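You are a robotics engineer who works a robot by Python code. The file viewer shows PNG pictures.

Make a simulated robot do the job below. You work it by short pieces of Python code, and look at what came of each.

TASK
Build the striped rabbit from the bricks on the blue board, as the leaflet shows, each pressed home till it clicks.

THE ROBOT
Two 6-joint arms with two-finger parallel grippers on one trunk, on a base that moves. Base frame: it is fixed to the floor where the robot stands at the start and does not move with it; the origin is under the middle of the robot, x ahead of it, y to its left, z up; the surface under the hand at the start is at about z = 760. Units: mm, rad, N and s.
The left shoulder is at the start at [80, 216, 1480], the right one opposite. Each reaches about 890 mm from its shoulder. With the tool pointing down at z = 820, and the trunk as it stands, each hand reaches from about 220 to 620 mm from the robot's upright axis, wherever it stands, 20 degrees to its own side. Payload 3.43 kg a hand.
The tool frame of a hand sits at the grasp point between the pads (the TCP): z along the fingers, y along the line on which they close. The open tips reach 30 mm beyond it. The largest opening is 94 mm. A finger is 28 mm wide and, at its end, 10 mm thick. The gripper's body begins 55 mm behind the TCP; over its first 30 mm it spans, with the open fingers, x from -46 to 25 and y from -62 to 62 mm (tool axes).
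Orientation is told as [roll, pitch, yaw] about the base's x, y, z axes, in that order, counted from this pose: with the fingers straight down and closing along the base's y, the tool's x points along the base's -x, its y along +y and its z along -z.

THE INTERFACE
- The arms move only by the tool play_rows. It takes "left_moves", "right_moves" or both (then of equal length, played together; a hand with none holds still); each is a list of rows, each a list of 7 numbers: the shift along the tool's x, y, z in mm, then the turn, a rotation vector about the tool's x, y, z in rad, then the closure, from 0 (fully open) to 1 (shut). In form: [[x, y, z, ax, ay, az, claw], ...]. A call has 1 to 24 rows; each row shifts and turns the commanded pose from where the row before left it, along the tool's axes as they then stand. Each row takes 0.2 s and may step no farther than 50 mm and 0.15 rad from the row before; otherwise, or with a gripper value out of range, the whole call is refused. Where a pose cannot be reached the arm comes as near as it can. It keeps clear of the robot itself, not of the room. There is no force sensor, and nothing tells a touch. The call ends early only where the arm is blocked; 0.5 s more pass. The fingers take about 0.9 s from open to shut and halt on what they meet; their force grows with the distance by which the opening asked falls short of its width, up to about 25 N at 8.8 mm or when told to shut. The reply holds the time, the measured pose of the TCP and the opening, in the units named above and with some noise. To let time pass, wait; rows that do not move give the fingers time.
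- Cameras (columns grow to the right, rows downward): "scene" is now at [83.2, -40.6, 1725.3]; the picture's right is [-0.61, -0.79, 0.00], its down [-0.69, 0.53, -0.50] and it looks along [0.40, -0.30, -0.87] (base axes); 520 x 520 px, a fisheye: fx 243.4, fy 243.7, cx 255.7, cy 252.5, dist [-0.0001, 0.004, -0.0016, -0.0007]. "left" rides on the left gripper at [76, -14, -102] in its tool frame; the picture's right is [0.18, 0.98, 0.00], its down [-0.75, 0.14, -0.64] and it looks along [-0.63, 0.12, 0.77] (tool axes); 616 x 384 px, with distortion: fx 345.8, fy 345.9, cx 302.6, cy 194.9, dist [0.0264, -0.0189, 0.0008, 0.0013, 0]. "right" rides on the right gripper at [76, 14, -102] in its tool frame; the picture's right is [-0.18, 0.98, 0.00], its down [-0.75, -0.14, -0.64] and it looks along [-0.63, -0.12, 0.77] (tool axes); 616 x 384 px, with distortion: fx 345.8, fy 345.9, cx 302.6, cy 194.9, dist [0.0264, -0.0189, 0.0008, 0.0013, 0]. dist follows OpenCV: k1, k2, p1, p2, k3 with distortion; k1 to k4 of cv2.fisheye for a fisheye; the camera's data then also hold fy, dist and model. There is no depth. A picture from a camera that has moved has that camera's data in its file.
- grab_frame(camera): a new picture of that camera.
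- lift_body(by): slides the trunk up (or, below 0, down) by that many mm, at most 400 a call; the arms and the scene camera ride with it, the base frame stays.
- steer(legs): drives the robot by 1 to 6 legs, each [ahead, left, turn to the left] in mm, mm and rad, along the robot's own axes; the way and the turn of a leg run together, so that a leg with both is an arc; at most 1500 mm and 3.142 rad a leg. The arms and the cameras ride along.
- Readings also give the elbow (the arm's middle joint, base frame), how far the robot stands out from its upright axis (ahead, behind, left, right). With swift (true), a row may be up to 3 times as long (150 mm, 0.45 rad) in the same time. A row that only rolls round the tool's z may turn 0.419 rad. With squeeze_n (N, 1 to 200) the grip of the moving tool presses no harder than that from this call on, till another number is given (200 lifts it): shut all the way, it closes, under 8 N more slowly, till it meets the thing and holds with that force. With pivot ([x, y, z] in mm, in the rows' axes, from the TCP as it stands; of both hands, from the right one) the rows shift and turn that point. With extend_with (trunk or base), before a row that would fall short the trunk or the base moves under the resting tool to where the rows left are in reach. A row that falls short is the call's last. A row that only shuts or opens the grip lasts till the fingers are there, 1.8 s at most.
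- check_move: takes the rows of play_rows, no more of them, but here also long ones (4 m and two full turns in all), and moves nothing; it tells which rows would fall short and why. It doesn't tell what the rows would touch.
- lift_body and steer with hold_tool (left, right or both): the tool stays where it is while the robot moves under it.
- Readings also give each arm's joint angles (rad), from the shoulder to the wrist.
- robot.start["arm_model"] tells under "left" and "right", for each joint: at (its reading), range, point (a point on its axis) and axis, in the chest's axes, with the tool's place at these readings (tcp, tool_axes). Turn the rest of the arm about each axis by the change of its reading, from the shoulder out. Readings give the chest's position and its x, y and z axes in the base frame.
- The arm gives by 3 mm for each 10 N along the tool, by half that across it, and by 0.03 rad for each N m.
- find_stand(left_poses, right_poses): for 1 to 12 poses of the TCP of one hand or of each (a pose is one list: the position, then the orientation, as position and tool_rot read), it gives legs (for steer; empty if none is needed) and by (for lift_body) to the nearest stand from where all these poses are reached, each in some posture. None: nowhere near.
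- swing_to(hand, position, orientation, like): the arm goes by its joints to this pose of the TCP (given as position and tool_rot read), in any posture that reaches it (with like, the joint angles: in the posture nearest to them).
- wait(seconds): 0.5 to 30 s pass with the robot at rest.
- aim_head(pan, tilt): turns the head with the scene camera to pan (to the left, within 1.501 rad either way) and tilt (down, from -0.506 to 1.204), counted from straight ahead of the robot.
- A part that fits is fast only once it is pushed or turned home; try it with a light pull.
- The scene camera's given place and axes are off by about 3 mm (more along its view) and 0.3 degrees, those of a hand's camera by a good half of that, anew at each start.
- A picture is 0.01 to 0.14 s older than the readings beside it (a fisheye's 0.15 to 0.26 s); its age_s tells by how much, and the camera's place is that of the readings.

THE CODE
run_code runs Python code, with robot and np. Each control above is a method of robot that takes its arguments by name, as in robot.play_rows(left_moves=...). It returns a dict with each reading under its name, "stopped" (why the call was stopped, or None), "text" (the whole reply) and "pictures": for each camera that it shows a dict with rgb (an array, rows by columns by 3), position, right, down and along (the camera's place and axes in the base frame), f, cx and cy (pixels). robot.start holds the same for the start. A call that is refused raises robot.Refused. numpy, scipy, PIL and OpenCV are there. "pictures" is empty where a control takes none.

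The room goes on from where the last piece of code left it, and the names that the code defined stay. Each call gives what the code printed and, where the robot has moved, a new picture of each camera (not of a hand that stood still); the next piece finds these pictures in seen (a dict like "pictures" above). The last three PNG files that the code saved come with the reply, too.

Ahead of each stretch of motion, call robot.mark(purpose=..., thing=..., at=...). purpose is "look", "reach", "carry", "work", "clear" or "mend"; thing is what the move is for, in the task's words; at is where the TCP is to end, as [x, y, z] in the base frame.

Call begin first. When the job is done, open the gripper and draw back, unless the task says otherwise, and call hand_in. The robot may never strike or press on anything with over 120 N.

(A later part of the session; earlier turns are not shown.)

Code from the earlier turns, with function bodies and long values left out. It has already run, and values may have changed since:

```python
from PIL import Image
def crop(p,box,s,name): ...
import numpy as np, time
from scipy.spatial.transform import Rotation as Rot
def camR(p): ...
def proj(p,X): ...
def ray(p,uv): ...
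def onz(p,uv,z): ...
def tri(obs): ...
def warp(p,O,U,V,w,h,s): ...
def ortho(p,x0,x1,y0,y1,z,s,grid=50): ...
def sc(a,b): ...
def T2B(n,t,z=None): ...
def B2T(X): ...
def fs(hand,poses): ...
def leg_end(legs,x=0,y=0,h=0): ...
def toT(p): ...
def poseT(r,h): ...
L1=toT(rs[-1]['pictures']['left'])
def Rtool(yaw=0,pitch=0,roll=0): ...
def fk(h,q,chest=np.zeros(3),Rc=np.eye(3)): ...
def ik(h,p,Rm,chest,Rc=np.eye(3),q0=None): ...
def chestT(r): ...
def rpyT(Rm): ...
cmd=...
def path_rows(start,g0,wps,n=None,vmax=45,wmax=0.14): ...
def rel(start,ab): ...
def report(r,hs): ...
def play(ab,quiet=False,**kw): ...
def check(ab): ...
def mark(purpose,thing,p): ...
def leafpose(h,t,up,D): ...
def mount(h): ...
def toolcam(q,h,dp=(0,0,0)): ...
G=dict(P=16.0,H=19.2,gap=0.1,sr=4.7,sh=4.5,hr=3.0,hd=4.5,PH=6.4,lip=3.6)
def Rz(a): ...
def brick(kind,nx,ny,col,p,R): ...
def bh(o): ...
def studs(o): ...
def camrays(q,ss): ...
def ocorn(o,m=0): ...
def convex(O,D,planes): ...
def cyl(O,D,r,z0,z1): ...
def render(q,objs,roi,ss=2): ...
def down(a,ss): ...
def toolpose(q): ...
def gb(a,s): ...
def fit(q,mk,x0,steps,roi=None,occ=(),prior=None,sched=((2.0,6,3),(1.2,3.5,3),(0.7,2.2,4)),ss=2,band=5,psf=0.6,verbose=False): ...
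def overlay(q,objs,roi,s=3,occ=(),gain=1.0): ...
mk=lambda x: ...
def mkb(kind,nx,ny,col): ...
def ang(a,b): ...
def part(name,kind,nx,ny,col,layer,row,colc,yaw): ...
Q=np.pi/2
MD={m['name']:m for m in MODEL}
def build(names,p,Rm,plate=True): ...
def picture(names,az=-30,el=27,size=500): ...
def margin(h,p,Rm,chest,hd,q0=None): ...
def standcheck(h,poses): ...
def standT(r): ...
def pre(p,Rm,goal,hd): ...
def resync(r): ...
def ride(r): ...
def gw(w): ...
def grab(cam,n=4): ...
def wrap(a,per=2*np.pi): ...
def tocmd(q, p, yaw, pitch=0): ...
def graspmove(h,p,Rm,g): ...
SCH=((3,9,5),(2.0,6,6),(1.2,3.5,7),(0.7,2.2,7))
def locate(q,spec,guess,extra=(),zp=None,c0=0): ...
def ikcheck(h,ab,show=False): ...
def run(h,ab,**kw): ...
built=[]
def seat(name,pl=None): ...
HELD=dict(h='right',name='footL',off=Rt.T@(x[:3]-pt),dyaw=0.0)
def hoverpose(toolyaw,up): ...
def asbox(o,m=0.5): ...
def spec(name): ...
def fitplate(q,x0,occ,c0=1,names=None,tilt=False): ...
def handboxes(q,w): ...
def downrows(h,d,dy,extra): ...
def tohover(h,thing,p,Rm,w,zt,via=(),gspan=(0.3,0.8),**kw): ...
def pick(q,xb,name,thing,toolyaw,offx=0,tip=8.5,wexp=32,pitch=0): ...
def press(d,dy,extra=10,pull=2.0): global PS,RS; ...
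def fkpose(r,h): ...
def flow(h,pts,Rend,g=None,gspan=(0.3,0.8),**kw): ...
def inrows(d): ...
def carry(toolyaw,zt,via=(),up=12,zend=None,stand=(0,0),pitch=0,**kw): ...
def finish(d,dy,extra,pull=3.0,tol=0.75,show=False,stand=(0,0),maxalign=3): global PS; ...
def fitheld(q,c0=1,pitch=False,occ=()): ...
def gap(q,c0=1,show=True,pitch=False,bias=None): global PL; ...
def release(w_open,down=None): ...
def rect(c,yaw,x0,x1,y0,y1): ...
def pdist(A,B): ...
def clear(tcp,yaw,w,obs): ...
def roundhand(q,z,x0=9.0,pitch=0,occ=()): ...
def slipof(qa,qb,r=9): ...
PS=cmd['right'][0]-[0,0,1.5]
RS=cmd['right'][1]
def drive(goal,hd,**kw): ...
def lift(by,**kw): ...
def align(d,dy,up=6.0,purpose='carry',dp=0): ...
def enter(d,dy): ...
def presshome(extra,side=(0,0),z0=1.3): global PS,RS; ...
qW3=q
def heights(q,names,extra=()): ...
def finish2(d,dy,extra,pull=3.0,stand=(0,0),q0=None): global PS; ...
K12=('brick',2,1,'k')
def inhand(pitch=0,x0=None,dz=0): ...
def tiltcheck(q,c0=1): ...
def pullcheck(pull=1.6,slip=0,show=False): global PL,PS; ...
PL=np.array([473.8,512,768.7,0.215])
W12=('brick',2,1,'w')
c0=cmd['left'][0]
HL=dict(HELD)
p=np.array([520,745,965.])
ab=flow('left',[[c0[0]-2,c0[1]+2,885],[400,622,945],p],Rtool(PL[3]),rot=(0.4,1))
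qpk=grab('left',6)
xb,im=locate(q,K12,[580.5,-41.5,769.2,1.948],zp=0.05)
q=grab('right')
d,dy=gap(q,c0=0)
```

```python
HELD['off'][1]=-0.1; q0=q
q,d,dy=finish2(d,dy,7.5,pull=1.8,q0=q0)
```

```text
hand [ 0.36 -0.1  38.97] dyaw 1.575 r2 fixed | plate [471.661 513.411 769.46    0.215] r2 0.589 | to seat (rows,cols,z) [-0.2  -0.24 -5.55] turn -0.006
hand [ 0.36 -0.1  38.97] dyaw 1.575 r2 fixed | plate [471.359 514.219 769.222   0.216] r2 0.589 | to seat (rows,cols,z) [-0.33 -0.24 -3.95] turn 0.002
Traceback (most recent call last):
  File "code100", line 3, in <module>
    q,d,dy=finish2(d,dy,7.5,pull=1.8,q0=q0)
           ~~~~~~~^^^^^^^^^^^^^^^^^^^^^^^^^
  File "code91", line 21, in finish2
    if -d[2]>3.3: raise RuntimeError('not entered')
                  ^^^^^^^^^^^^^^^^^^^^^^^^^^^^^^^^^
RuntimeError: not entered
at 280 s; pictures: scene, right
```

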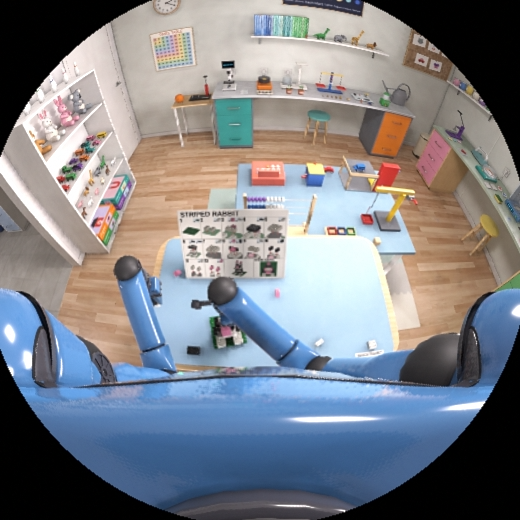

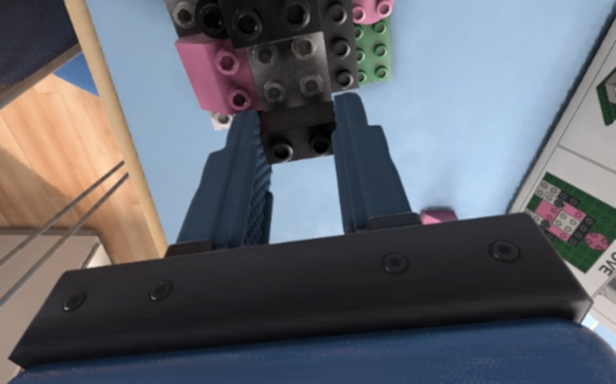

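```python
q=grab('right',8); d2=tiltcheck(q); h='right'
p=cmd[h][0]+Rz(PL[3])@[-0.7,-0.5,0.5]
mark('work',HELD['thing'],p); play({h:[(p,cmd[h][1],1.0)]},quiet=True)
q=grab('right',6); d,dy=gap(q,c0=0,show=False); d2=tiltcheck(q)
```

```text
with free tilt [471.462 514.553 768.828   0.211   0.005  -0.002] 0.584 to seat [-0.592 -0.511 -4.461]
hand [ 0.36 -0.1  38.97] dyaw 1.575 r2 fixed | plate [471.334 514.133 769.09    0.218] r2 0.598 | to seat (rows,cols,z) [-0.23 -0.36 -4.09] turn 0.004
with free tilt [471.257 514.907 769.073   0.208   0.008  -0.   ] 0.593 to seat [-0.569 -0.495 -4.295]
at 280 s; pictures: scene
```

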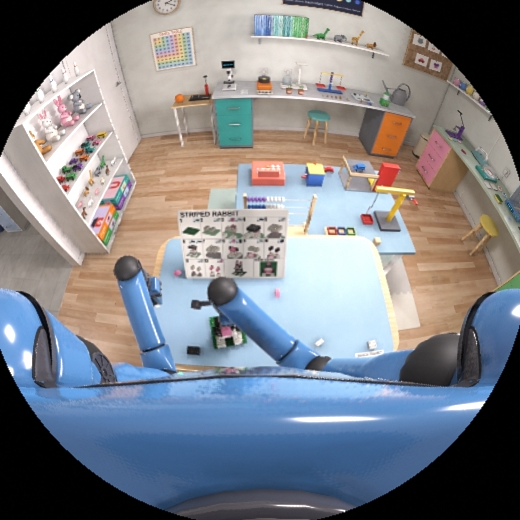

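```python
p=cmd[h][0]+[0,0,4.0]
mark('mend',HELD['thing'],p); play({h:[(p,cmd[h][1],1.0)]},quiet=True)
q=grab('right',6); d,dy=gap(q,c0=0,show=True); d2=tiltcheck(q)
```

```text
hand [ 0.36 -0.1  38.97] dyaw 1.575 r2 fixed | plate [472.106 513.367 768.626   0.216] r2 0.589 | to seat (rows,cols,z) [ 0.47  0.14 -6.04] turn 0.003
with free tilt [471.666 513.586 768.905   0.214   0.002   0.004] 0.599 to seat [ 0.468  0.137 -5.82 ]
at 281 s; pictures: scene, a.png
```

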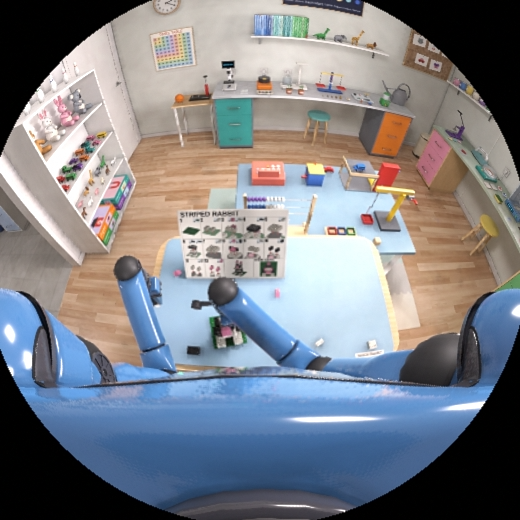

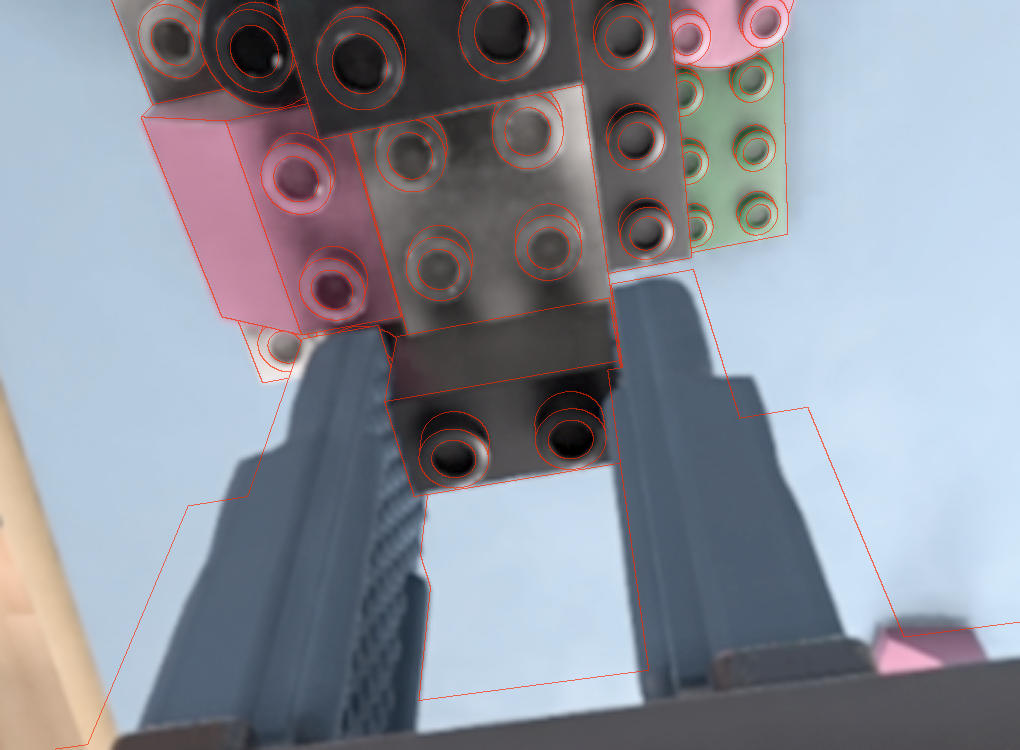

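```python
q,d,dy=enter(Rz(PL[3])@np.array([0.3,-0.1,-5.9]),0); d2=tiltcheck(q)
if -d[2]<3.4:
    q,d,dy=presshome(7.5); sl=slipof(q0,q,7); print('gap',-d[2]+sl)
    if -d[2]+sl<1: q,d,dy=pullcheck(1.8,sl)
```

```text
hand [ 0.36 -0.1  38.97] dyaw 1.575 r2 fixed | plate [471.958 514.421 768.795   0.214] r2 0.568 | to seat (rows,cols,z) [-0.01  0.65 -2.59] turn 0.000
with free tilt [471.833 514.993 768.744   0.207   0.006   0.001] 0.568 to seat [-0.248  0.469 -2.801]
hand [ 0.36 -0.1  38.97] dyaw 1.575 r2 fixed | plate [472.182 513.776 766.868   0.21 ] r2 0.572 | to seat (rows,cols,z) [-0.05  0.64  0.25] turn -0.000
slide in the pads (mm, match) [(0.0, 1.0), (0.0, 1.0)]
gap -0.24616180536793308
hand [ 0.36 -0.1  38.97] dyaw 1.575 r2 fixed | plate [472.669 513.397 768.793   0.213] r2 0.573 | to seat (rows,cols,z) [-0.08  0.6   0.13] turn -0.001
with free tilt [472.601 513.83  768.906   0.209   0.005   0.001] 0.572 to seat [-0.214  0.475  0.126]
pulled: gap -0.13
at 283 s; pictures: scene, right
```

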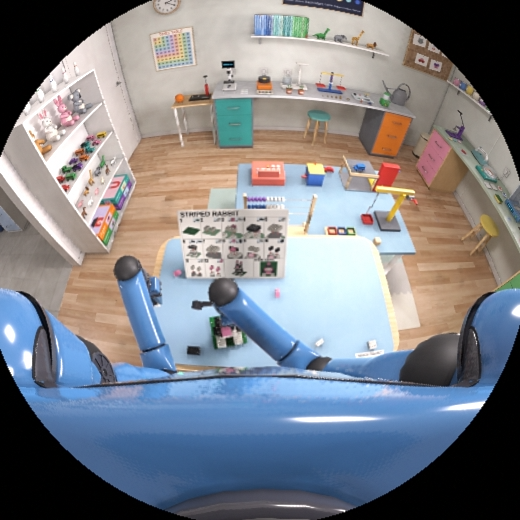

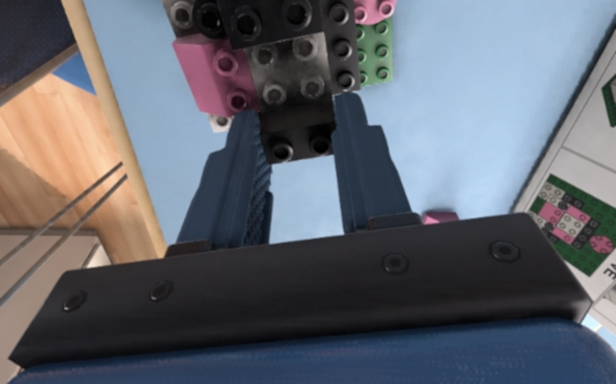

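```python
Sx=grab('scene',10); Sx['w']=0
f=mkb(*W12); g0=onz(Sx,(320,342.5),780); print(g0)
best=max((fit(Sx,f,[g0[0],g0[1],768.5,a],[1,1,0,.08],prior=[10,10,1,1],sched=((1.2,3.5,6),(0.7,2.2,6)),ss=3) for a in(-1.2,-0.6)),key=lambda t:t[1]['r2']); xwR=best[0]; print(best)
release(44,down=0.3)
r=tohover('right','white 1x2 brick',(xwR[0]-2,xwR[1],862),Rtool(xwR[3]+Q),52,965,via=[(460,330,950)],gspan=(0.5,1))
HELD.clear(); HELD.update(HL)
s,_=seat('e8L'); Rm=Rtool(PL[3]); p=s+[0,0,12]-Rm@HELD['off']
ab=flow('left',[[p[0],p[1]+5,980],p],Rm)
mark('carry','white 1x2 brick',p); r=run('left',ab)
q=grab('left'); d,dy=gap(q,c0=0); d2=tiltcheck(q)
```

```text
[415.094 161.57  780.   ]
(array([415.025, 166.425, 768.5  ,  -1.025]), {'r2': np.float64(0.887), 'sd': array([0.587, 0.653, 1.   , 0.05 ]), 'roi': (304, 328, 336, 357)})
opened to 44.5
ik right: rows 19 miss 0.0 elbow z 1081 j4 min 1.73 j6 min -1.95 j7 -0.68..2.22
right T [411.9 165.  862.1] rpy [ 0.001 -0.004  0.55 ] err [-1.1 -1.4  0.1] w 51.4 q [0.141, -0.443, 0.0, 2.023, 0.003, -1.58, -0.696]
 t 288.6 chest [ 139.7  409.  1444.8] stopped None
ik left: rows 7 miss 0.0 elbow z 1081 j4 min 2.06 j6 min -2.00 j7 -0.12..0.55
left T [466.5 539.  961.6] rpy [-0.007 -0.006  0.213] err [-2.1  1.1  1.5] w 14.3 q [-0.328, -0.244, 0.0, 2.19, 0.002, -1.937, 0.548]
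 t 290.4 chest [ 139.9  409.3 1444.8] stopped None
hand [ 1.45 -0.29 38.6 ] dyaw -0.001 r2 fixed | plate [471.918 510.965 767.888   0.212] r2 0.566 | to seat (rows,cols,z) [  1.27  -3.03 -13.14] turn 0.002
with free tilt [472.246 506.333 768.139   0.199  -0.035  -0.003] 0.471 to seat [  1.595  -2.732 -13.817]
at 290 s; pictures: scene, right, left, a.png
```

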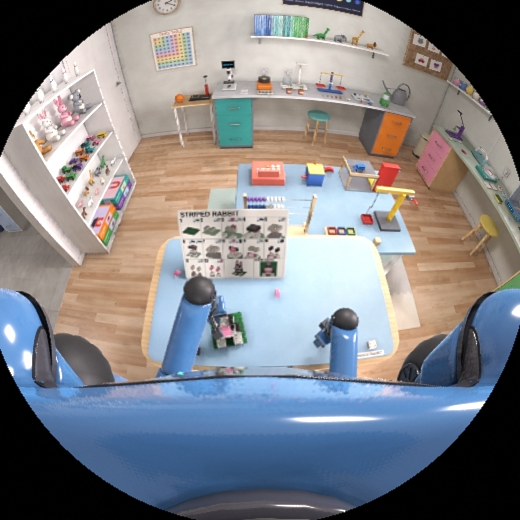

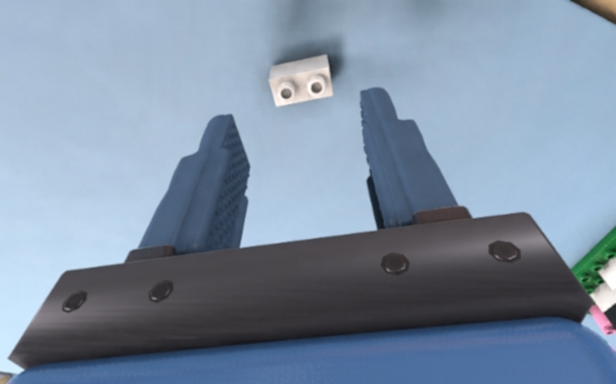

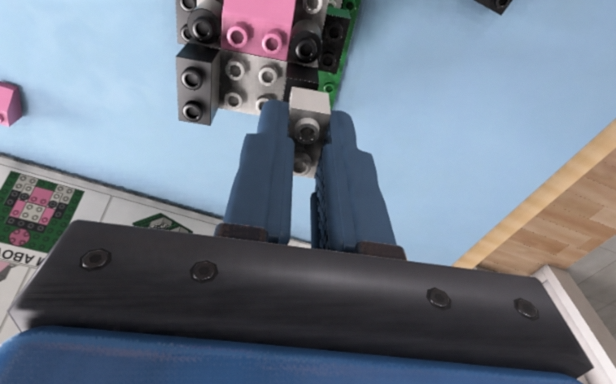

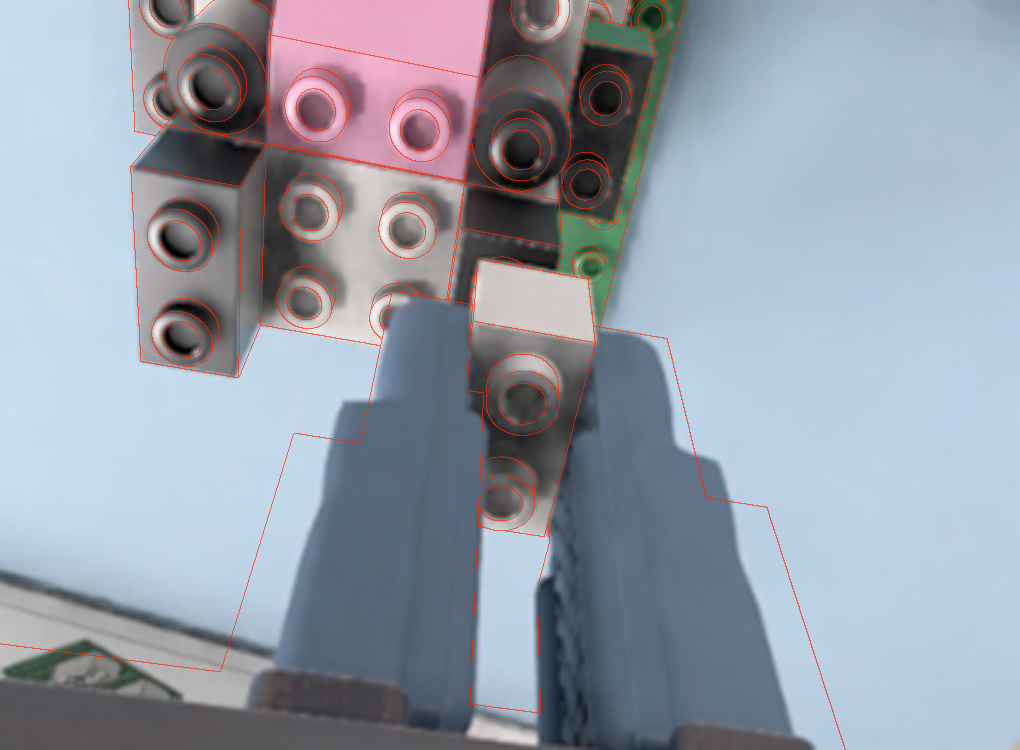

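```python
def tiltcheck(q,c0=2):
    # free tilt, turned about the seat so that the fit is well conditioned
    pt,Rt=toolpose(q); o=brick(*spec(HELD['name']),pt+Rt@HELD['off'],Rz(rpyT(Rt)[2]+HELD['dyaw'])); G['gam']=.7; c=MD[HELD['name']]['c']
    def mk(x):
        Rr=Rot.from_rotvec([x[4],x[5],0]).as_matrix()@Rz(x[3]); return build(built,x[:3]-Rr@c,Rr)
    x,inf=fit(q,mk,[*seat(HELD['name'])[0],PL[3],0,0],[.3,.3,.5,.008,.008,.008],occ=handboxes(q,q['w']+2)+[asbox(o,1)],prior=[5,5,5,.1,.04,.04],sched=SCH[1:]); G['gam']=1
    print('with free tilt',x[3:],inf['r2'],'to seat',inrows(x[:3]-o['p'])); return x[:3]-o['p']
q0=q
q,d,dy=finish2(d,dy,7.5,pull=1.8,q0=q0)
```

```text
hand [ 1.45 -0.29 38.6 ] dyaw -0.001 r2 fixed | plate [472.534 511.183 768.27    0.213] r2 0.583 | to seat (rows,cols,z) [-0.4   0.95 -5.32] turn 0.001
hand [ 1.45 -0.29 38.6 ] dyaw -0.001 r2 fixed | plate [472.764 512.234 768.334   0.213] r2 0.595 | to seat (rows,cols,z) [-0.39  0.98 -6.2 ] turn 0.001
hand [ 1.45 -0.29 38.6 ] dyaw -0.001 r2 fixed | plate [472.484 511.787 768.602   0.211] r2 0.572 | to seat (rows,cols,z) [-0.52  0.31 -3.2 ] turn -0.001
hand [ 1.45 -0.29 38.6 ] dyaw -0.001 r2 fixed | plate [473.639 511.263 766.63    0.211] r2 0.591 | to seat (rows,cols,z) [-0.47  0.25 -0.09] turn -0.000
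slide in the pads (mm, match) [(-0.15, 0.92), (0.0, 0.99)]
pressed: slip -0.07 gap 0.02
hand [ 1.45 -0.29 38.67] dyaw -0.001 r2 fixed | plate [474.571 511.386 768.464   0.208] r2 0.53 | to seat (rows,cols,z) [-0.32  0.33 -0.28] turn -0.005
with free tilt [0.214 0.015 0.011] 0.591 to seat [-0.253  0.102 -0.129]
pulled: gap 0.13
at 294 s; pictures: scene, left
```

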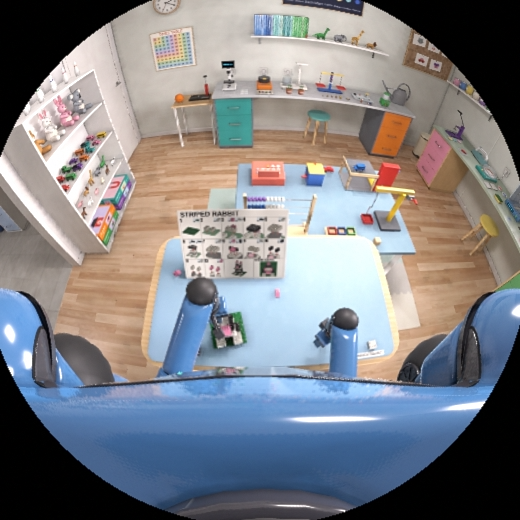

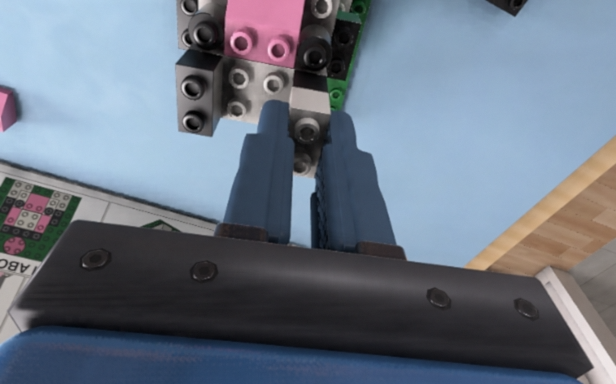

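```python
P12=('slope',2,1,'p'); L1['w']=94
xp1,im1=locate(L1,P12,[712,750,768.5,1.2],zp=0.05)
xp2,im2=locate(qW3,P12,xp1,zp=0.05)
print('corner L1',onz(L1,(467,118),768.5),'W3',onz(qW3,(112,16),768.5),'pk',onz(qpk,(204,171),768.5))
# left edge as a line: planes through two cameras
def plane(q,a,b): d_=ray(q,[a,b]); n=np.cross(d_[0],d_[1]); n/=np.linalg.norm(n); return n,n@q['position']
n1,k1=plane(qpk,(204,171),(186,231)); n2,k2=plane(qW3,(112,18),(0,97))
for z in(770,865,900,950): print(z,np.linalg.solve(np.array([n1,n2,[0,0,1]]),[k1,k2,z]))
im=Image.new('RGB',(1500,620)); im.paste(im1,(0,0)); im.paste(im2,(0,300)); im.paste(Image.fromarray(qW3['rgb']).crop((0,0,190,200)).resize((570,600),Image.BICUBIC),(330,0)); im.paste(Image.fromarray(qpk['rgb']).crop((60,110,250,240)).resize((570,390),Image.BICUBIC),(920,0)); im.save('a.png')
```

```text
found [715.377 747.462 768.502   2.339] r2 0.719 sd [0.155 0.176 0.05  0.014]
found [716.876 744.76  768.503   2.322] r2 0.677 sd [0.078 0.072 0.05  0.009]
corner L1 [695.426 708.443 768.5  ] W3 [694.879 700.283 768.5  ] pk [693.964 702.769 768.5  ]
770 [687.978 702.861 770.   ]
865 [683.674 706.987 865.   ]
900 [682.088 708.507 900.   ]
950 [679.822 710.678 950.   ]
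at 294 s; pictures: a.png
```

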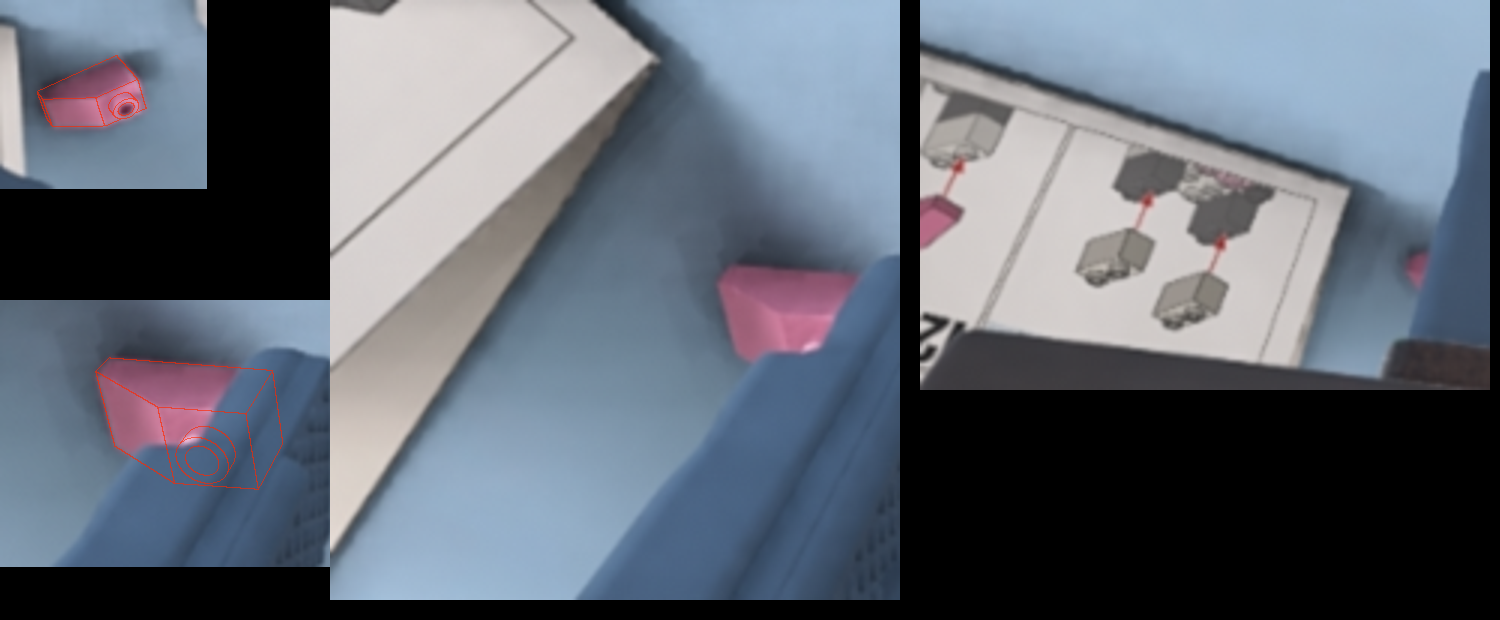

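```python
release(26,down=0.3)
xpL=np.array([716.5,745.5,768.4,2.33]); PT=-0.12; ty=xpL[3]-np.pi
p=xpL[:3]-Rtool(ty,PT)@[-2,0,94]; print(p)
r=tohover('left','pink 1x2 slope brick',p,Rtool(ty,PT),36,976,via=[(600,690,950)],gspan=(0.5,1))
q=grab('right'); xb,im=locate(q,W12,[415,165,769.2,-1.0],zp=0.05); im.save('c.png')
assert np.linalg.norm(xb[:2]-[415,165])<8
pick(q,xb,'e8R','white 1x2 brick',xb[3]+Q,offx=1.0,tip=9,wexp=32)
q0=inhand()
carry(PL[3]-Q,970,z0=890,up=12,zend=976,via=[(470,330,962)])
q=grab('right'); d,dy=gap(q,c0=0); d2=tiltcheck(q)
```

```text
opened to 25.4
[707.387 755.103 861.485]
ik left: rows 11 miss 0.0 elbow z 1080 j4 min 1.07 j6 min -1.99 j7 -1.13..0.55
left T [708.  757.3 863.6] rpy [-0.004 -0.124 -0.806] err [0.6 2.2 2.1] w 35.5 q [0.318, 0.414, 0.0, 1.082, 0.115, -1.443, -1.131]
 t 297.4 chest [ 138.1  408.8 1444.2] stopped None
found [411.518 163.923 769.183  -0.996] r2 0.84 sd [0.031 0.026 0.049 0.002]
ik right: rows 6 miss 0.0 elbow z 1097 j4 min 1.83 j6 min -1.53 j7 -0.71..-0.69
right T [413.3 164.6 808. ] rpy [ 0.005 -0.001  0.576] err [ 0.6 -2.2  1. ] w 30.4 q [0.138, -0.412, 0.0, 1.831, 0.003, -1.419, -0.719]
 t 299.7 chest [ 138.2  409.  1444.2] stopped None
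in hand [ 1.256 -0.102 39.01 ] r2 0.726 | free depth [ 1.222 -0.092 39.088 -1.569] 0.729
ik right: rows 19 miss 0.0 elbow z 1080 j4 min 1.80 j6 min -1.98 j7 -0.71..2.20
right T [477.5 485.6 961.3] rpy [ 0.004 -0.002 -1.359] err [-1.5 -1.   0.8] w 30.4 q [-0.853, 0.122, 0.0, 1.812, -0.003, -1.93, 2.204]
 t 304.0 chest [ 139.7  408.9 1445.3] stopped None
hand [ 1.26 -0.1  39.01] dyaw -1.569 r2 fixed | plate [473.805 514.566 768.339   0.216] r2 0.635 | to seat (rows,cols,z) [  1.04   2.57 -13.5 ] turn 0.002
with free tilt [ 0.21   0.006 -0.004] 0.663 to seat [  0.842   2.481 -13.522]
at 304 s; pictures: scene, right, left, c.png, b.png, a.png
```

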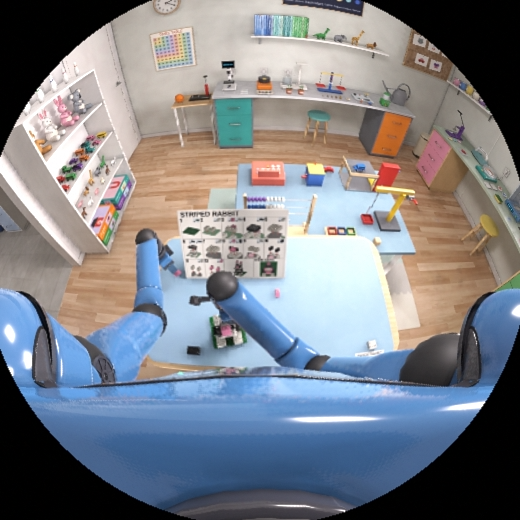

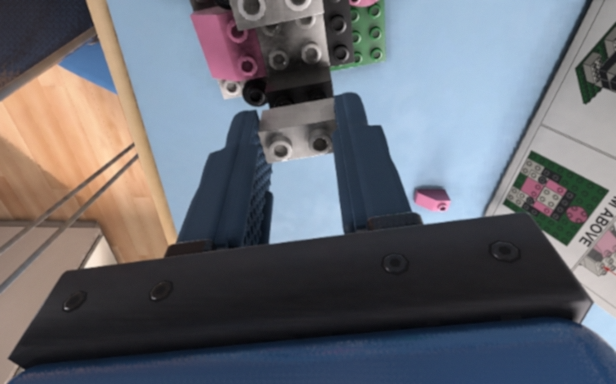

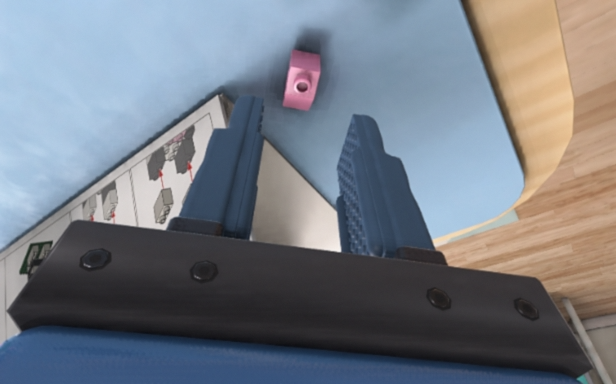

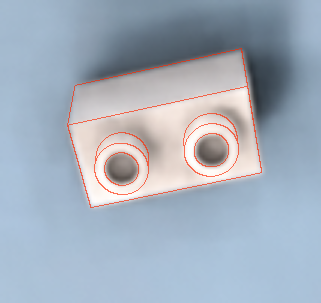

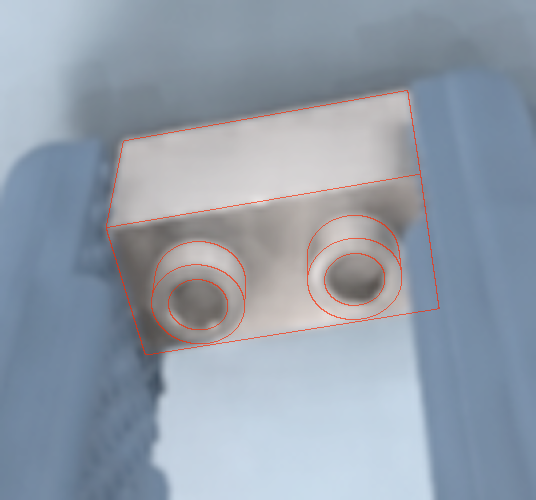

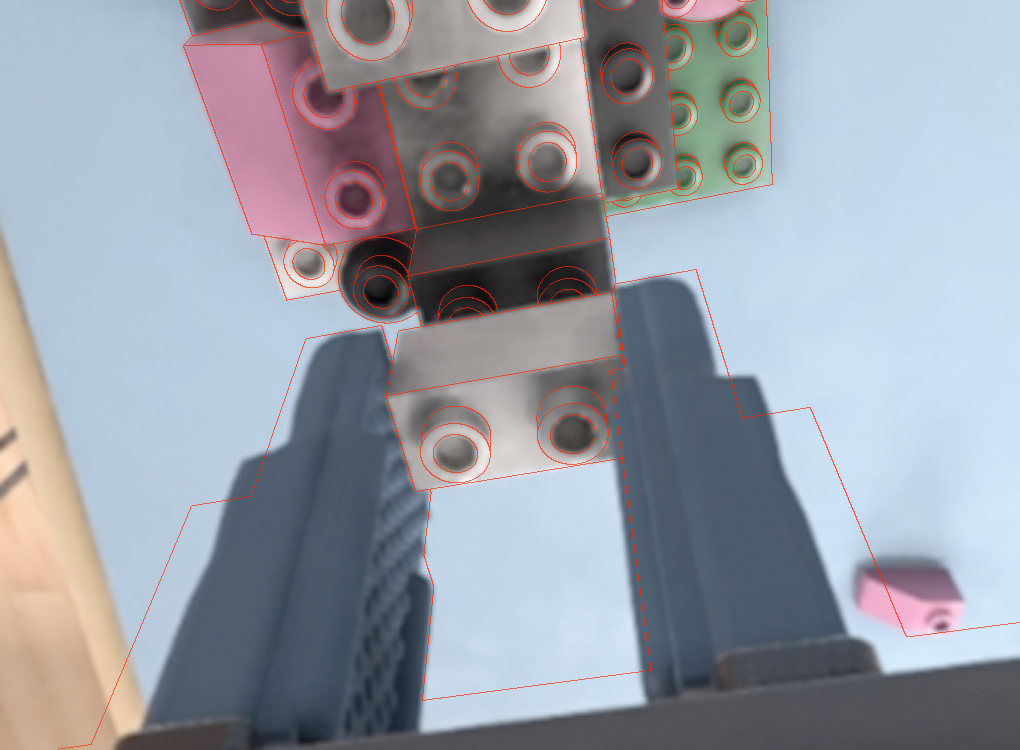

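```python
G['gam']=1; xpR,_=locate(dict(q,w=5),P12,[630,319,769.2,0.0],zp=0.05)
HELD['off'][0]+=0.25; d=d-Rz(PL[3])@[0.1,0.25,0]; q0=q
q,d,dy=finish2(d,dy,7.5,pull=1.8,q0=q0)
```

```text
found [624.274 320.95  769.199   0.003] r2 0.711 sd [0.149 0.124 0.05  0.011]
hand [ 1.51 -0.1  39.01] dyaw -1.569 r2 fixed | plate [472.791 513.658 770.479   0.216] r2 0.64 | to seat (rows,cols,z) [-0.2  -0.2  -5.66] turn -0.001
hand [ 1.51 -0.1  39.01] dyaw -1.569 r2 fixed | plate [473.237 513.832 768.621   0.218] r2 0.642 | to seat (rows,cols,z) [ 0.31  0.54 -2.51] turn 0.004
hand [ 1.51 -0.1  39.01] dyaw -1.569 r2 fixed | plate [473.122 512.245 769.631   0.217] r2 0.618 | to seat (rows,cols,z) [0.27 0.49 0.81] turn 0.003
slide in the pads (mm, match) [(0.0, 0.99), (0.0, 1.0)]
pressed: slip 0.00 gap -0.81
hand [ 1.51 -0.1  39.01] dyaw -1.569 r2 fixed | plate [473.637 513.159 770.19    0.213] r2 0.669 | to seat (rows,cols,z) [0.03 0.56 0.88] turn -0.004
with free tilt [ 0.213 -0.001 -0.002] 0.664 to seat [0.032 0.573 0.949]
pulled: gap -0.95
at 307 s; pictures: scene, right
```

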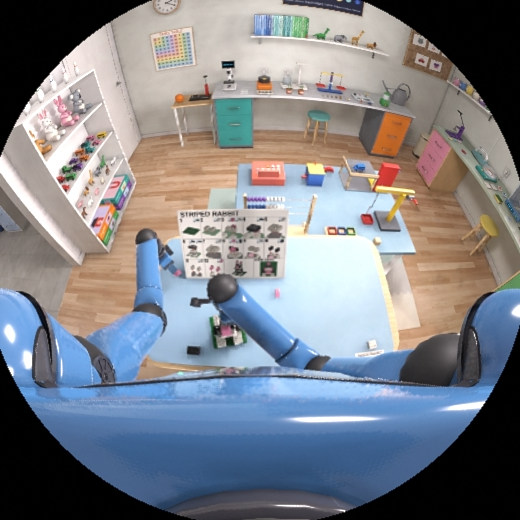

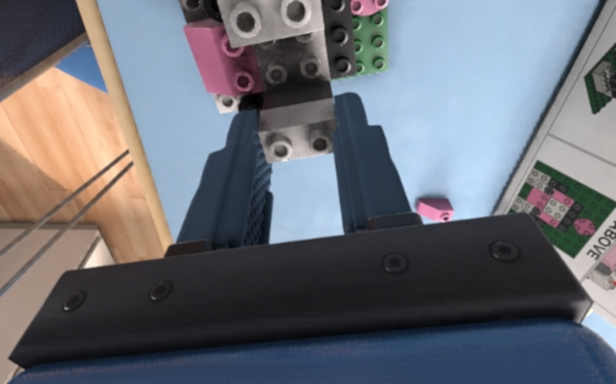

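```python
release(44,down=0.8)
r=tohover('right','pink 1x2 slope brick',(xpR[0]-2,xpR[1],850),Rtool(xpR[3]),36,982,via=[(560,390,950)],gspan=(0.5,1))
h='left'; q=grab(h,6); xb,im=locate(q,P12,xpL,zp=0.05); im.save('b.png')
print('leaflet corner',onz(q,(221,93),768.5))
ty=wrap(xb[3]-np.pi); off=np.array([-3.5,0,37.6]); Rt=Rtool(ty,PT); tcp=xb[:3]-Rt@off
E=np.array([[695+(z-768.5)*k,704,z] for k in(0.40,0.55) for z in np.arange(769,1030,2.)])
Et=(E-tcp)@Rt
for nm,lo,hi in(('body',(-46,-62,-85),(25,62,-55)),('upper',(-52,-62,-260),(52,62,-85)),('fingers',(-14,-40,-55),(14,40,30))):
    print(nm,np.linalg.norm(np.maximum(np.maximum(lo-Et,Et-hi),0),axis=1).min())
```

```text
opened to 43.5
ik right: rows 14 miss 0.0 elbow z 1088 j4 min 1.36 j6 min -1.97 j7 0.30..2.20
right T [621.2 321.6 850.5] rpy [ 0.005 -0.003  0.006] err [-1.1  0.7  0.5] w 35.6 q [-0.312, 0.19, 0.0, 1.372, 0.002, -1.56, 0.3]
 t 311.0 chest [ 138.7  409.5 1443.5] stopped None
found [716.113 745.628 768.396   2.335] r2 0.813 sd [0.041 0.039 0.049 0.004]
leaflet corner [696.659 700.877 768.5  ]
body 10.759562524114383
upper 16.616938956017982
fingers 8.309749117070249
at 311 s; pictures: scene, right, b.png
```

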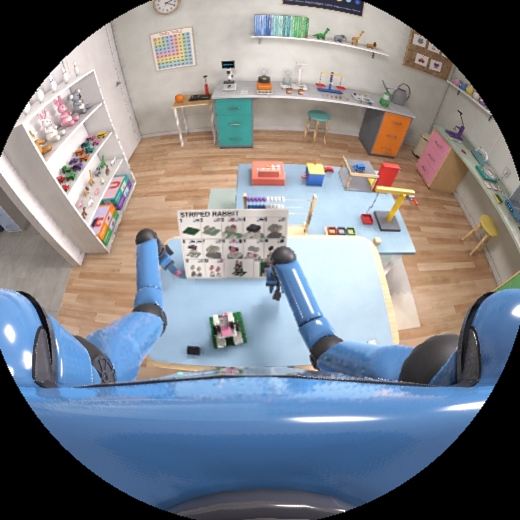

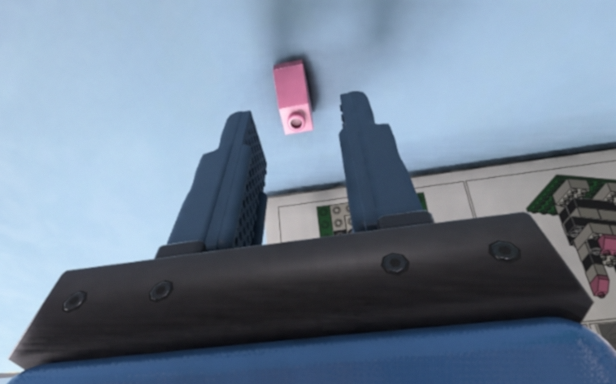

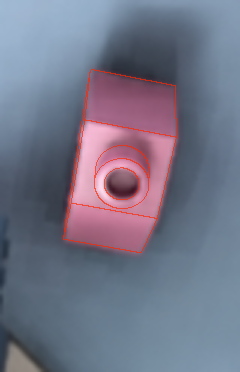

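```python
pick(q,xb,'e9L','pink 1x2 slope brick',ty,offx=-3.5,tip=7.6,wexp=16,pitch=PT)
pa=rpyT(toolpose(grab('left',1))[1])[1]; print('pitch',pa)
q0=inhand(pitch=pa)
mark('carry','pink 1x2 slope brick',cmd['left'][0]+[0,0,45]); r=lift(45)
s,_=seat('e9L'); Rm=Rtool(PL[3]-np.pi,PT); p=s+[0,0,12]-Rm@HELD['off']; c0=cmd['left'][0]; print(p,c0)
ab=flow('left',[[c0[0]-30,c0[1]+12,905],[560,680,985],[p[0],p[1]+4,995],p],Rm,rot=(0.25,0.92))
mark('carry','pink 1x2 slope brick',p); r=run('left',ab)
q=grab('left'); d,dy=gap(q,c0=0); d2=tiltcheck(q); print(rpyT(toolpose(q)[1]))
```

```text
ik left: rows 6 miss 0.0 elbow z 1130 j4 min 0.76 j6 min -1.37 j7 -1.15..-1.13
left T [709.9 750.9 805.4] rpy [-0.002 -0.122 -0.815] err [0.7 0.2 1.5] w 14.7 q [0.305, 0.487, 0.0, 0.77, 0.12, -1.206, -1.155]
 t 313.2 chest [ 138.3  409.4 1443.5] stopped None
pitch -0.12525856512947398
in hand [-3.92  -0.023 37.593] r2 0.736 | free depth [-4.465  0.087 38.528 -3.142] 0.738
trunk [ 140.249  408.697 1486.5  ] None
[476.149 537.467 977.553] [710.15  752.044 848.7  ]
ik left: rows 24 miss 3.7 elbow z 1122 j4 min 0.84 j6 min -2.01 j7 -2.68..-1.14
every row is in reach
Traceback (most recent call last):
  File "code110", line 8, in <module>
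    mark('carry','pink 1x2 slope brick',p); r=run('left',ab)
                                              ~~~^^^^^^^^^^^
  File "code22", line 36, in run
    if not(ok and 'every row' in c['text']): print(c['text']); raise RuntimeError('not in reach')
                                                               ^^^^^^^^^^^^^^^^^^^^^^^^^^^^^^^^^^
RuntimeError: not in reach
at 314 s; pictures: scene, right, left, b.png
```

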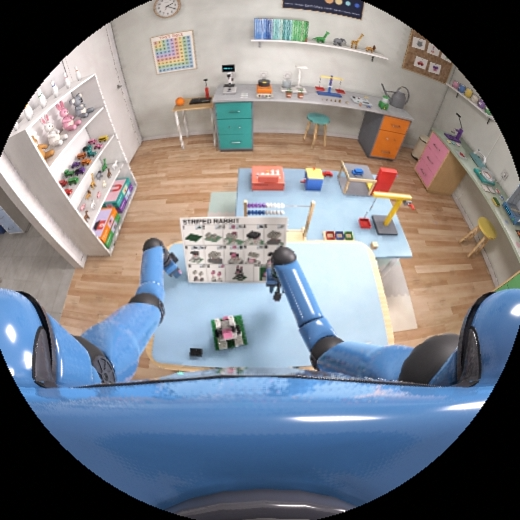

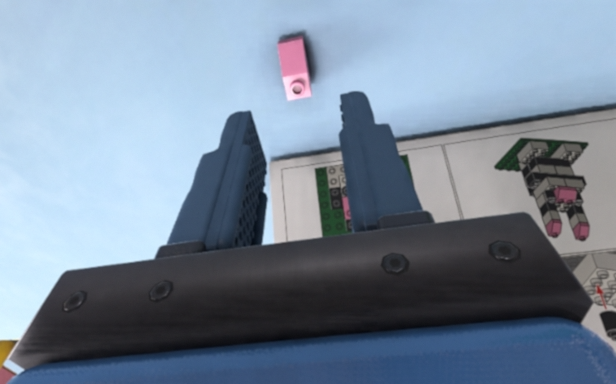

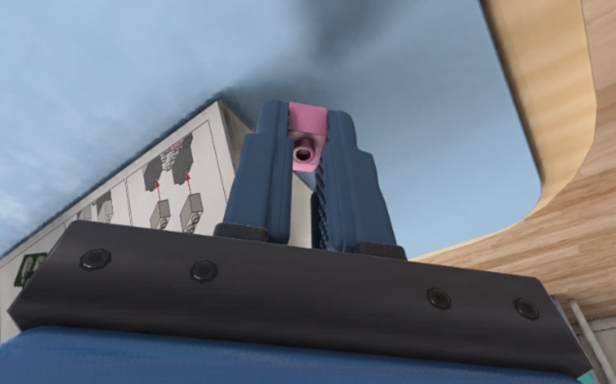

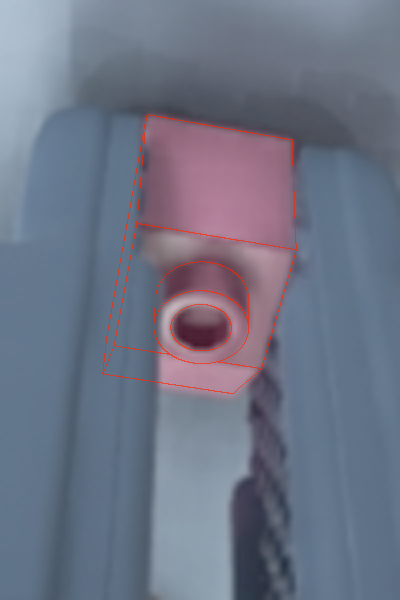

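```python
ab=flow('left',[[c0[0]-30,c0[1]+12,905],[560,680,975],[p[0]+3,p[1]+22,985],p],Rm,rot=(0.25,0.92))
mark('carry','pink 1x2 slope brick',p); r=run('left',ab)
q=grab('left'); d,dy=gap(q,c0=0); d2=tiltcheck(q); print(rpyT(toolpose(q)[1]))
```

```text
ik left: rows 24 miss 0.0 elbow z 1122 j4 min 0.83 j6 min -2.00 j7 -2.71..-1.14
left T [477.1 535.6 978.2] rpy [ 0.008 -0.116 -2.926] err [ 0.9 -1.9  0.6] w 14.7 q [-0.279, -0.169, 0.0, 2.04, 0.066, -1.969, -2.618]
 t 319.6 chest [ 139.7  408.5 1486.6] stopped None
hand [-3.92 -0.02 37.59] dyaw -3.142 r2 fixed | plate [474.468 512.258 769.937   0.215] r2 0.732 | to seat (rows,cols,z) [  0.98   1.88 -12.56] turn -0.003
with free tilt [ 0.215  0.003 -0.004] 0.747 to seat [  0.507   1.653 -13.002]
[ 0.007 -0.117 -2.924]
at 320 s; pictures: scene, left, a.png
```

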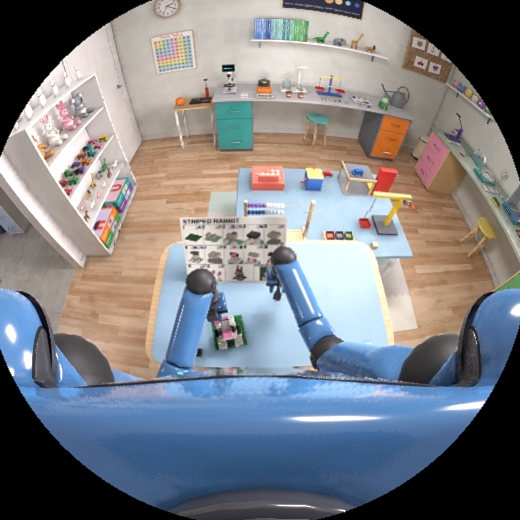

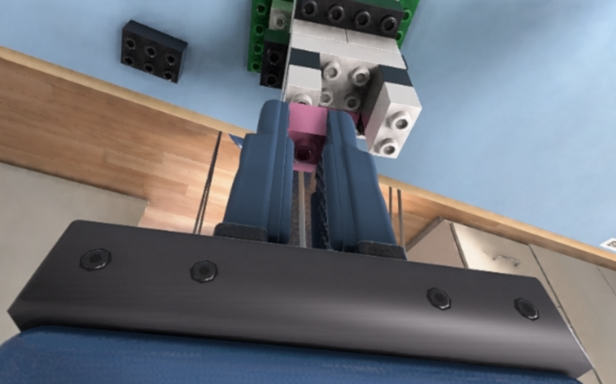

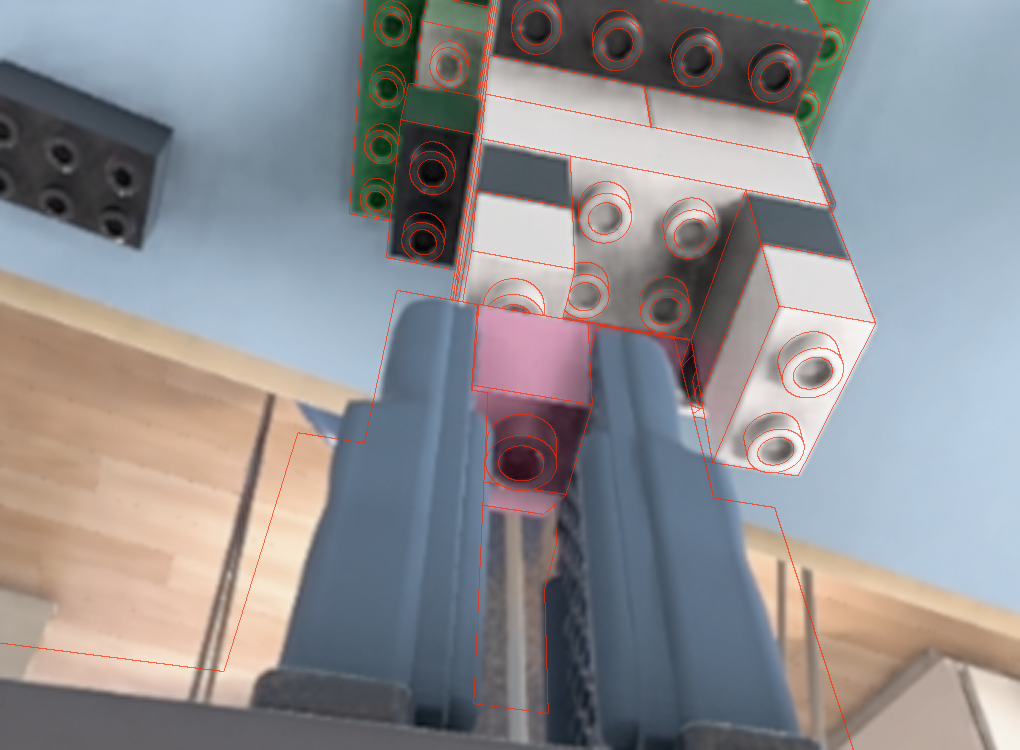

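```python
_gap=gap
def gap(q,c0=1,show=True,pitch=False,bias=None):
    d,dy=_gap(q,c0,show,pitch,bias); d2=tiltcheck(q); return 0.35*d+0.65*d2,dy
HELD['off']=np.array([-3.75,-0.15,37.3]); q0=q
q,d,dy=finish2(0.35*d+0.65*d2,dy,7.5,pull=1.8,q0=q0)
```

```text
hand [-3.75 -0.15 37.3 ] dyaw -3.142 r2 fixed | plate [475.358 512.666 768.242   0.214] r2 0.73 | to seat (rows,cols,z) [ 0.22 -0.81 -5.94] turn -0.004
with free tilt [ 0.215  0.003 -0.004] 0.746 to seat [-0.202 -0.986 -6.292]
hand [-3.75 -0.15 37.3 ] dyaw -3.142 r2 fixed | plate [475.392 511.945 768.82    0.212] r2 0.745 | to seat (rows,cols,z) [-0.02 -0.43 -3.35] turn -0.003
with free tilt [ 0.213  0.    -0.002] 0.746 to seat [-0.213 -0.434 -3.475]
Traceback (most recent call last):
  File "code112", line 6, in <module>
    q,d,dy=finish2(0.35*d+0.65*d2,dy,7.5,pull=1.8,q0=q0)
           ~~~~~~~^^^^^^^^^^^^^^^^^^^^^^^^^^^^^^^^^^^^^^
  File "code91", line 21, in finish2
    if -d[2]>3.3: raise RuntimeError('not entered')
                  ^^^^^^^^^^^^^^^^^^^^^^^^^^^^^^^^^
RuntimeError: not entered
at 321 s; pictures: scene, left
```

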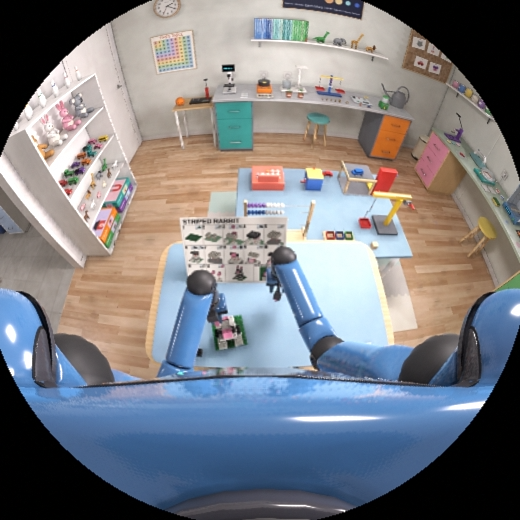

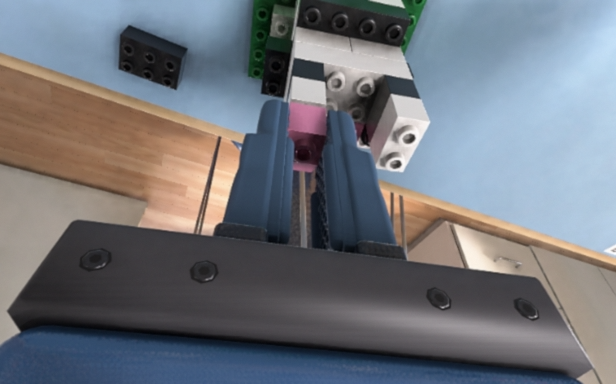

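```python
q,d,dy=presshome(6,side=(0,-0.3)); sl=slipof(q0,q,7); print('gap',-d[2]+sl)
if -d[2]+sl<1: q,d,dy=pullcheck(1.8,sl)
```

```text
hand [-3.75 -0.15 37.3 ] dyaw -3.142 r2 fixed | plate [474.65  512.634 769.112   0.213] r2 0.739 | to seat (rows,cols,z) [ 0.09 -0.13 -2.58] turn -0.004
with free tilt [ 0.213  0.003 -0.004] 0.749 to seat [-0.292 -0.337 -2.964]
slide in the pads (mm, match) [(-0.12, 0.96)]
gap 2.7111579026410015
at 321 s; pictures: scene
```

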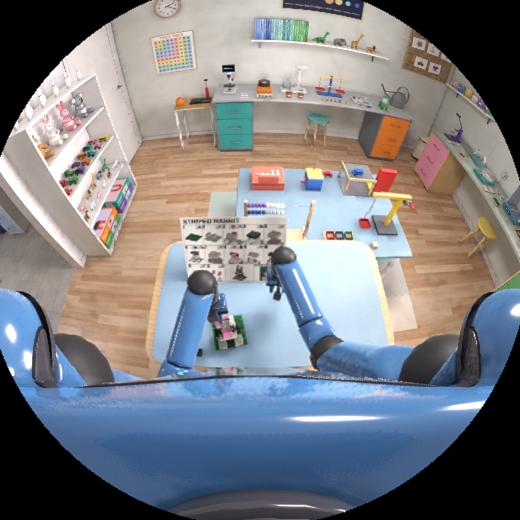

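```python
h='left'; mark('work',HELD['thing'],PS); play({h:path_rows(cmd[h],1,[(cmd[h][0]-[0,0,3],RS,1,1.5)])})
q=grab(h); d,dy=gap(q,c0=0,show=False); sl=slipof(q0,q,7); print('gap',-d[2]+sl)
if -d[2]+sl<1: q,d,dy=pullcheck(1.8,sl)
```

```text
left T [476.3 537.7 965.7] rpy [ 0.006 -0.111 -2.926] err [-0.3 -0.7 10.2] w 15.4 q [-0.278, -0.171, 0.0, 2.004, 0.059, -1.929, -2.623]
 t 322.1 chest [ 137.7  409.4 1487.1] stopped None
hand [-3.75 -0.15 37.3 ] dyaw -3.142 r2 fixed | plate [475.214 513.077 768.895   0.212] r2 0.752 | to seat (rows,cols,z) [-0.52 -0.14 -1.47] turn -0.005
with free tilt [ 0.212  0.    -0.   ] 0.752 to seat [-0.558 -0.164 -1.501]
slide in the pads (mm, match) [(0.36, 0.89)]
gap 1.848586900086568
at 322 s; pictures: scene
```

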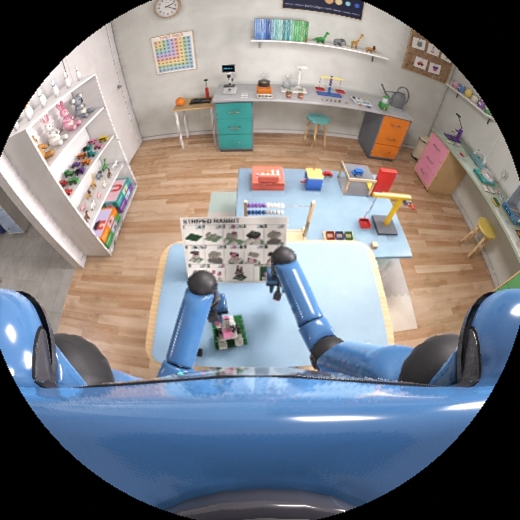

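```python
q=grab(h,10); roi=(260,50,350,190); hb=handboxes(q,q['w']+2)
im=Image.new('RGB',(1650,840)); im.paste(overlay(q,build(built+['e9L'],PL[:3],Rz(PL[3])),roi,6,hb,gain=1.5),(0,0)); im.paste(overlay(q,[],roi,6,gain=1.5),(550,0)); im.paste(overlay(q0,[],roi,6,gain=1.5),(1100,0)); im.save('a.png')
s,_=seat('e9L'); so=build(built,PL[:3],Rz(PL[3]))
mk=lambda x:so[-3:]+[brick(*P12,s+Rz(PL[3])@x[:3],Rz(PL[3])@Rot.from_rotvec(x[3:]).as_matrix())]
for qq in(q,):
    print(fit(qq,mk,[0,0,2,0,0,0],[.3,.3,.5,.02,.02,.02],roi=roi,occ=hb,prior=[2,2,3,.1,.1,.02],sched=SCH[1:],band=3))
```

```text
(array([ 0.023,  0.01 ,  3.809, -0.002,  0.052,  0.012]), {'r2': np.float64(0.845), 'sd': array([0.211, 0.124, 0.272, 0.008, 0.003, 0.007]), 'roi': (260, 50, 350, 190)})
at 322 s; pictures: a.png
```

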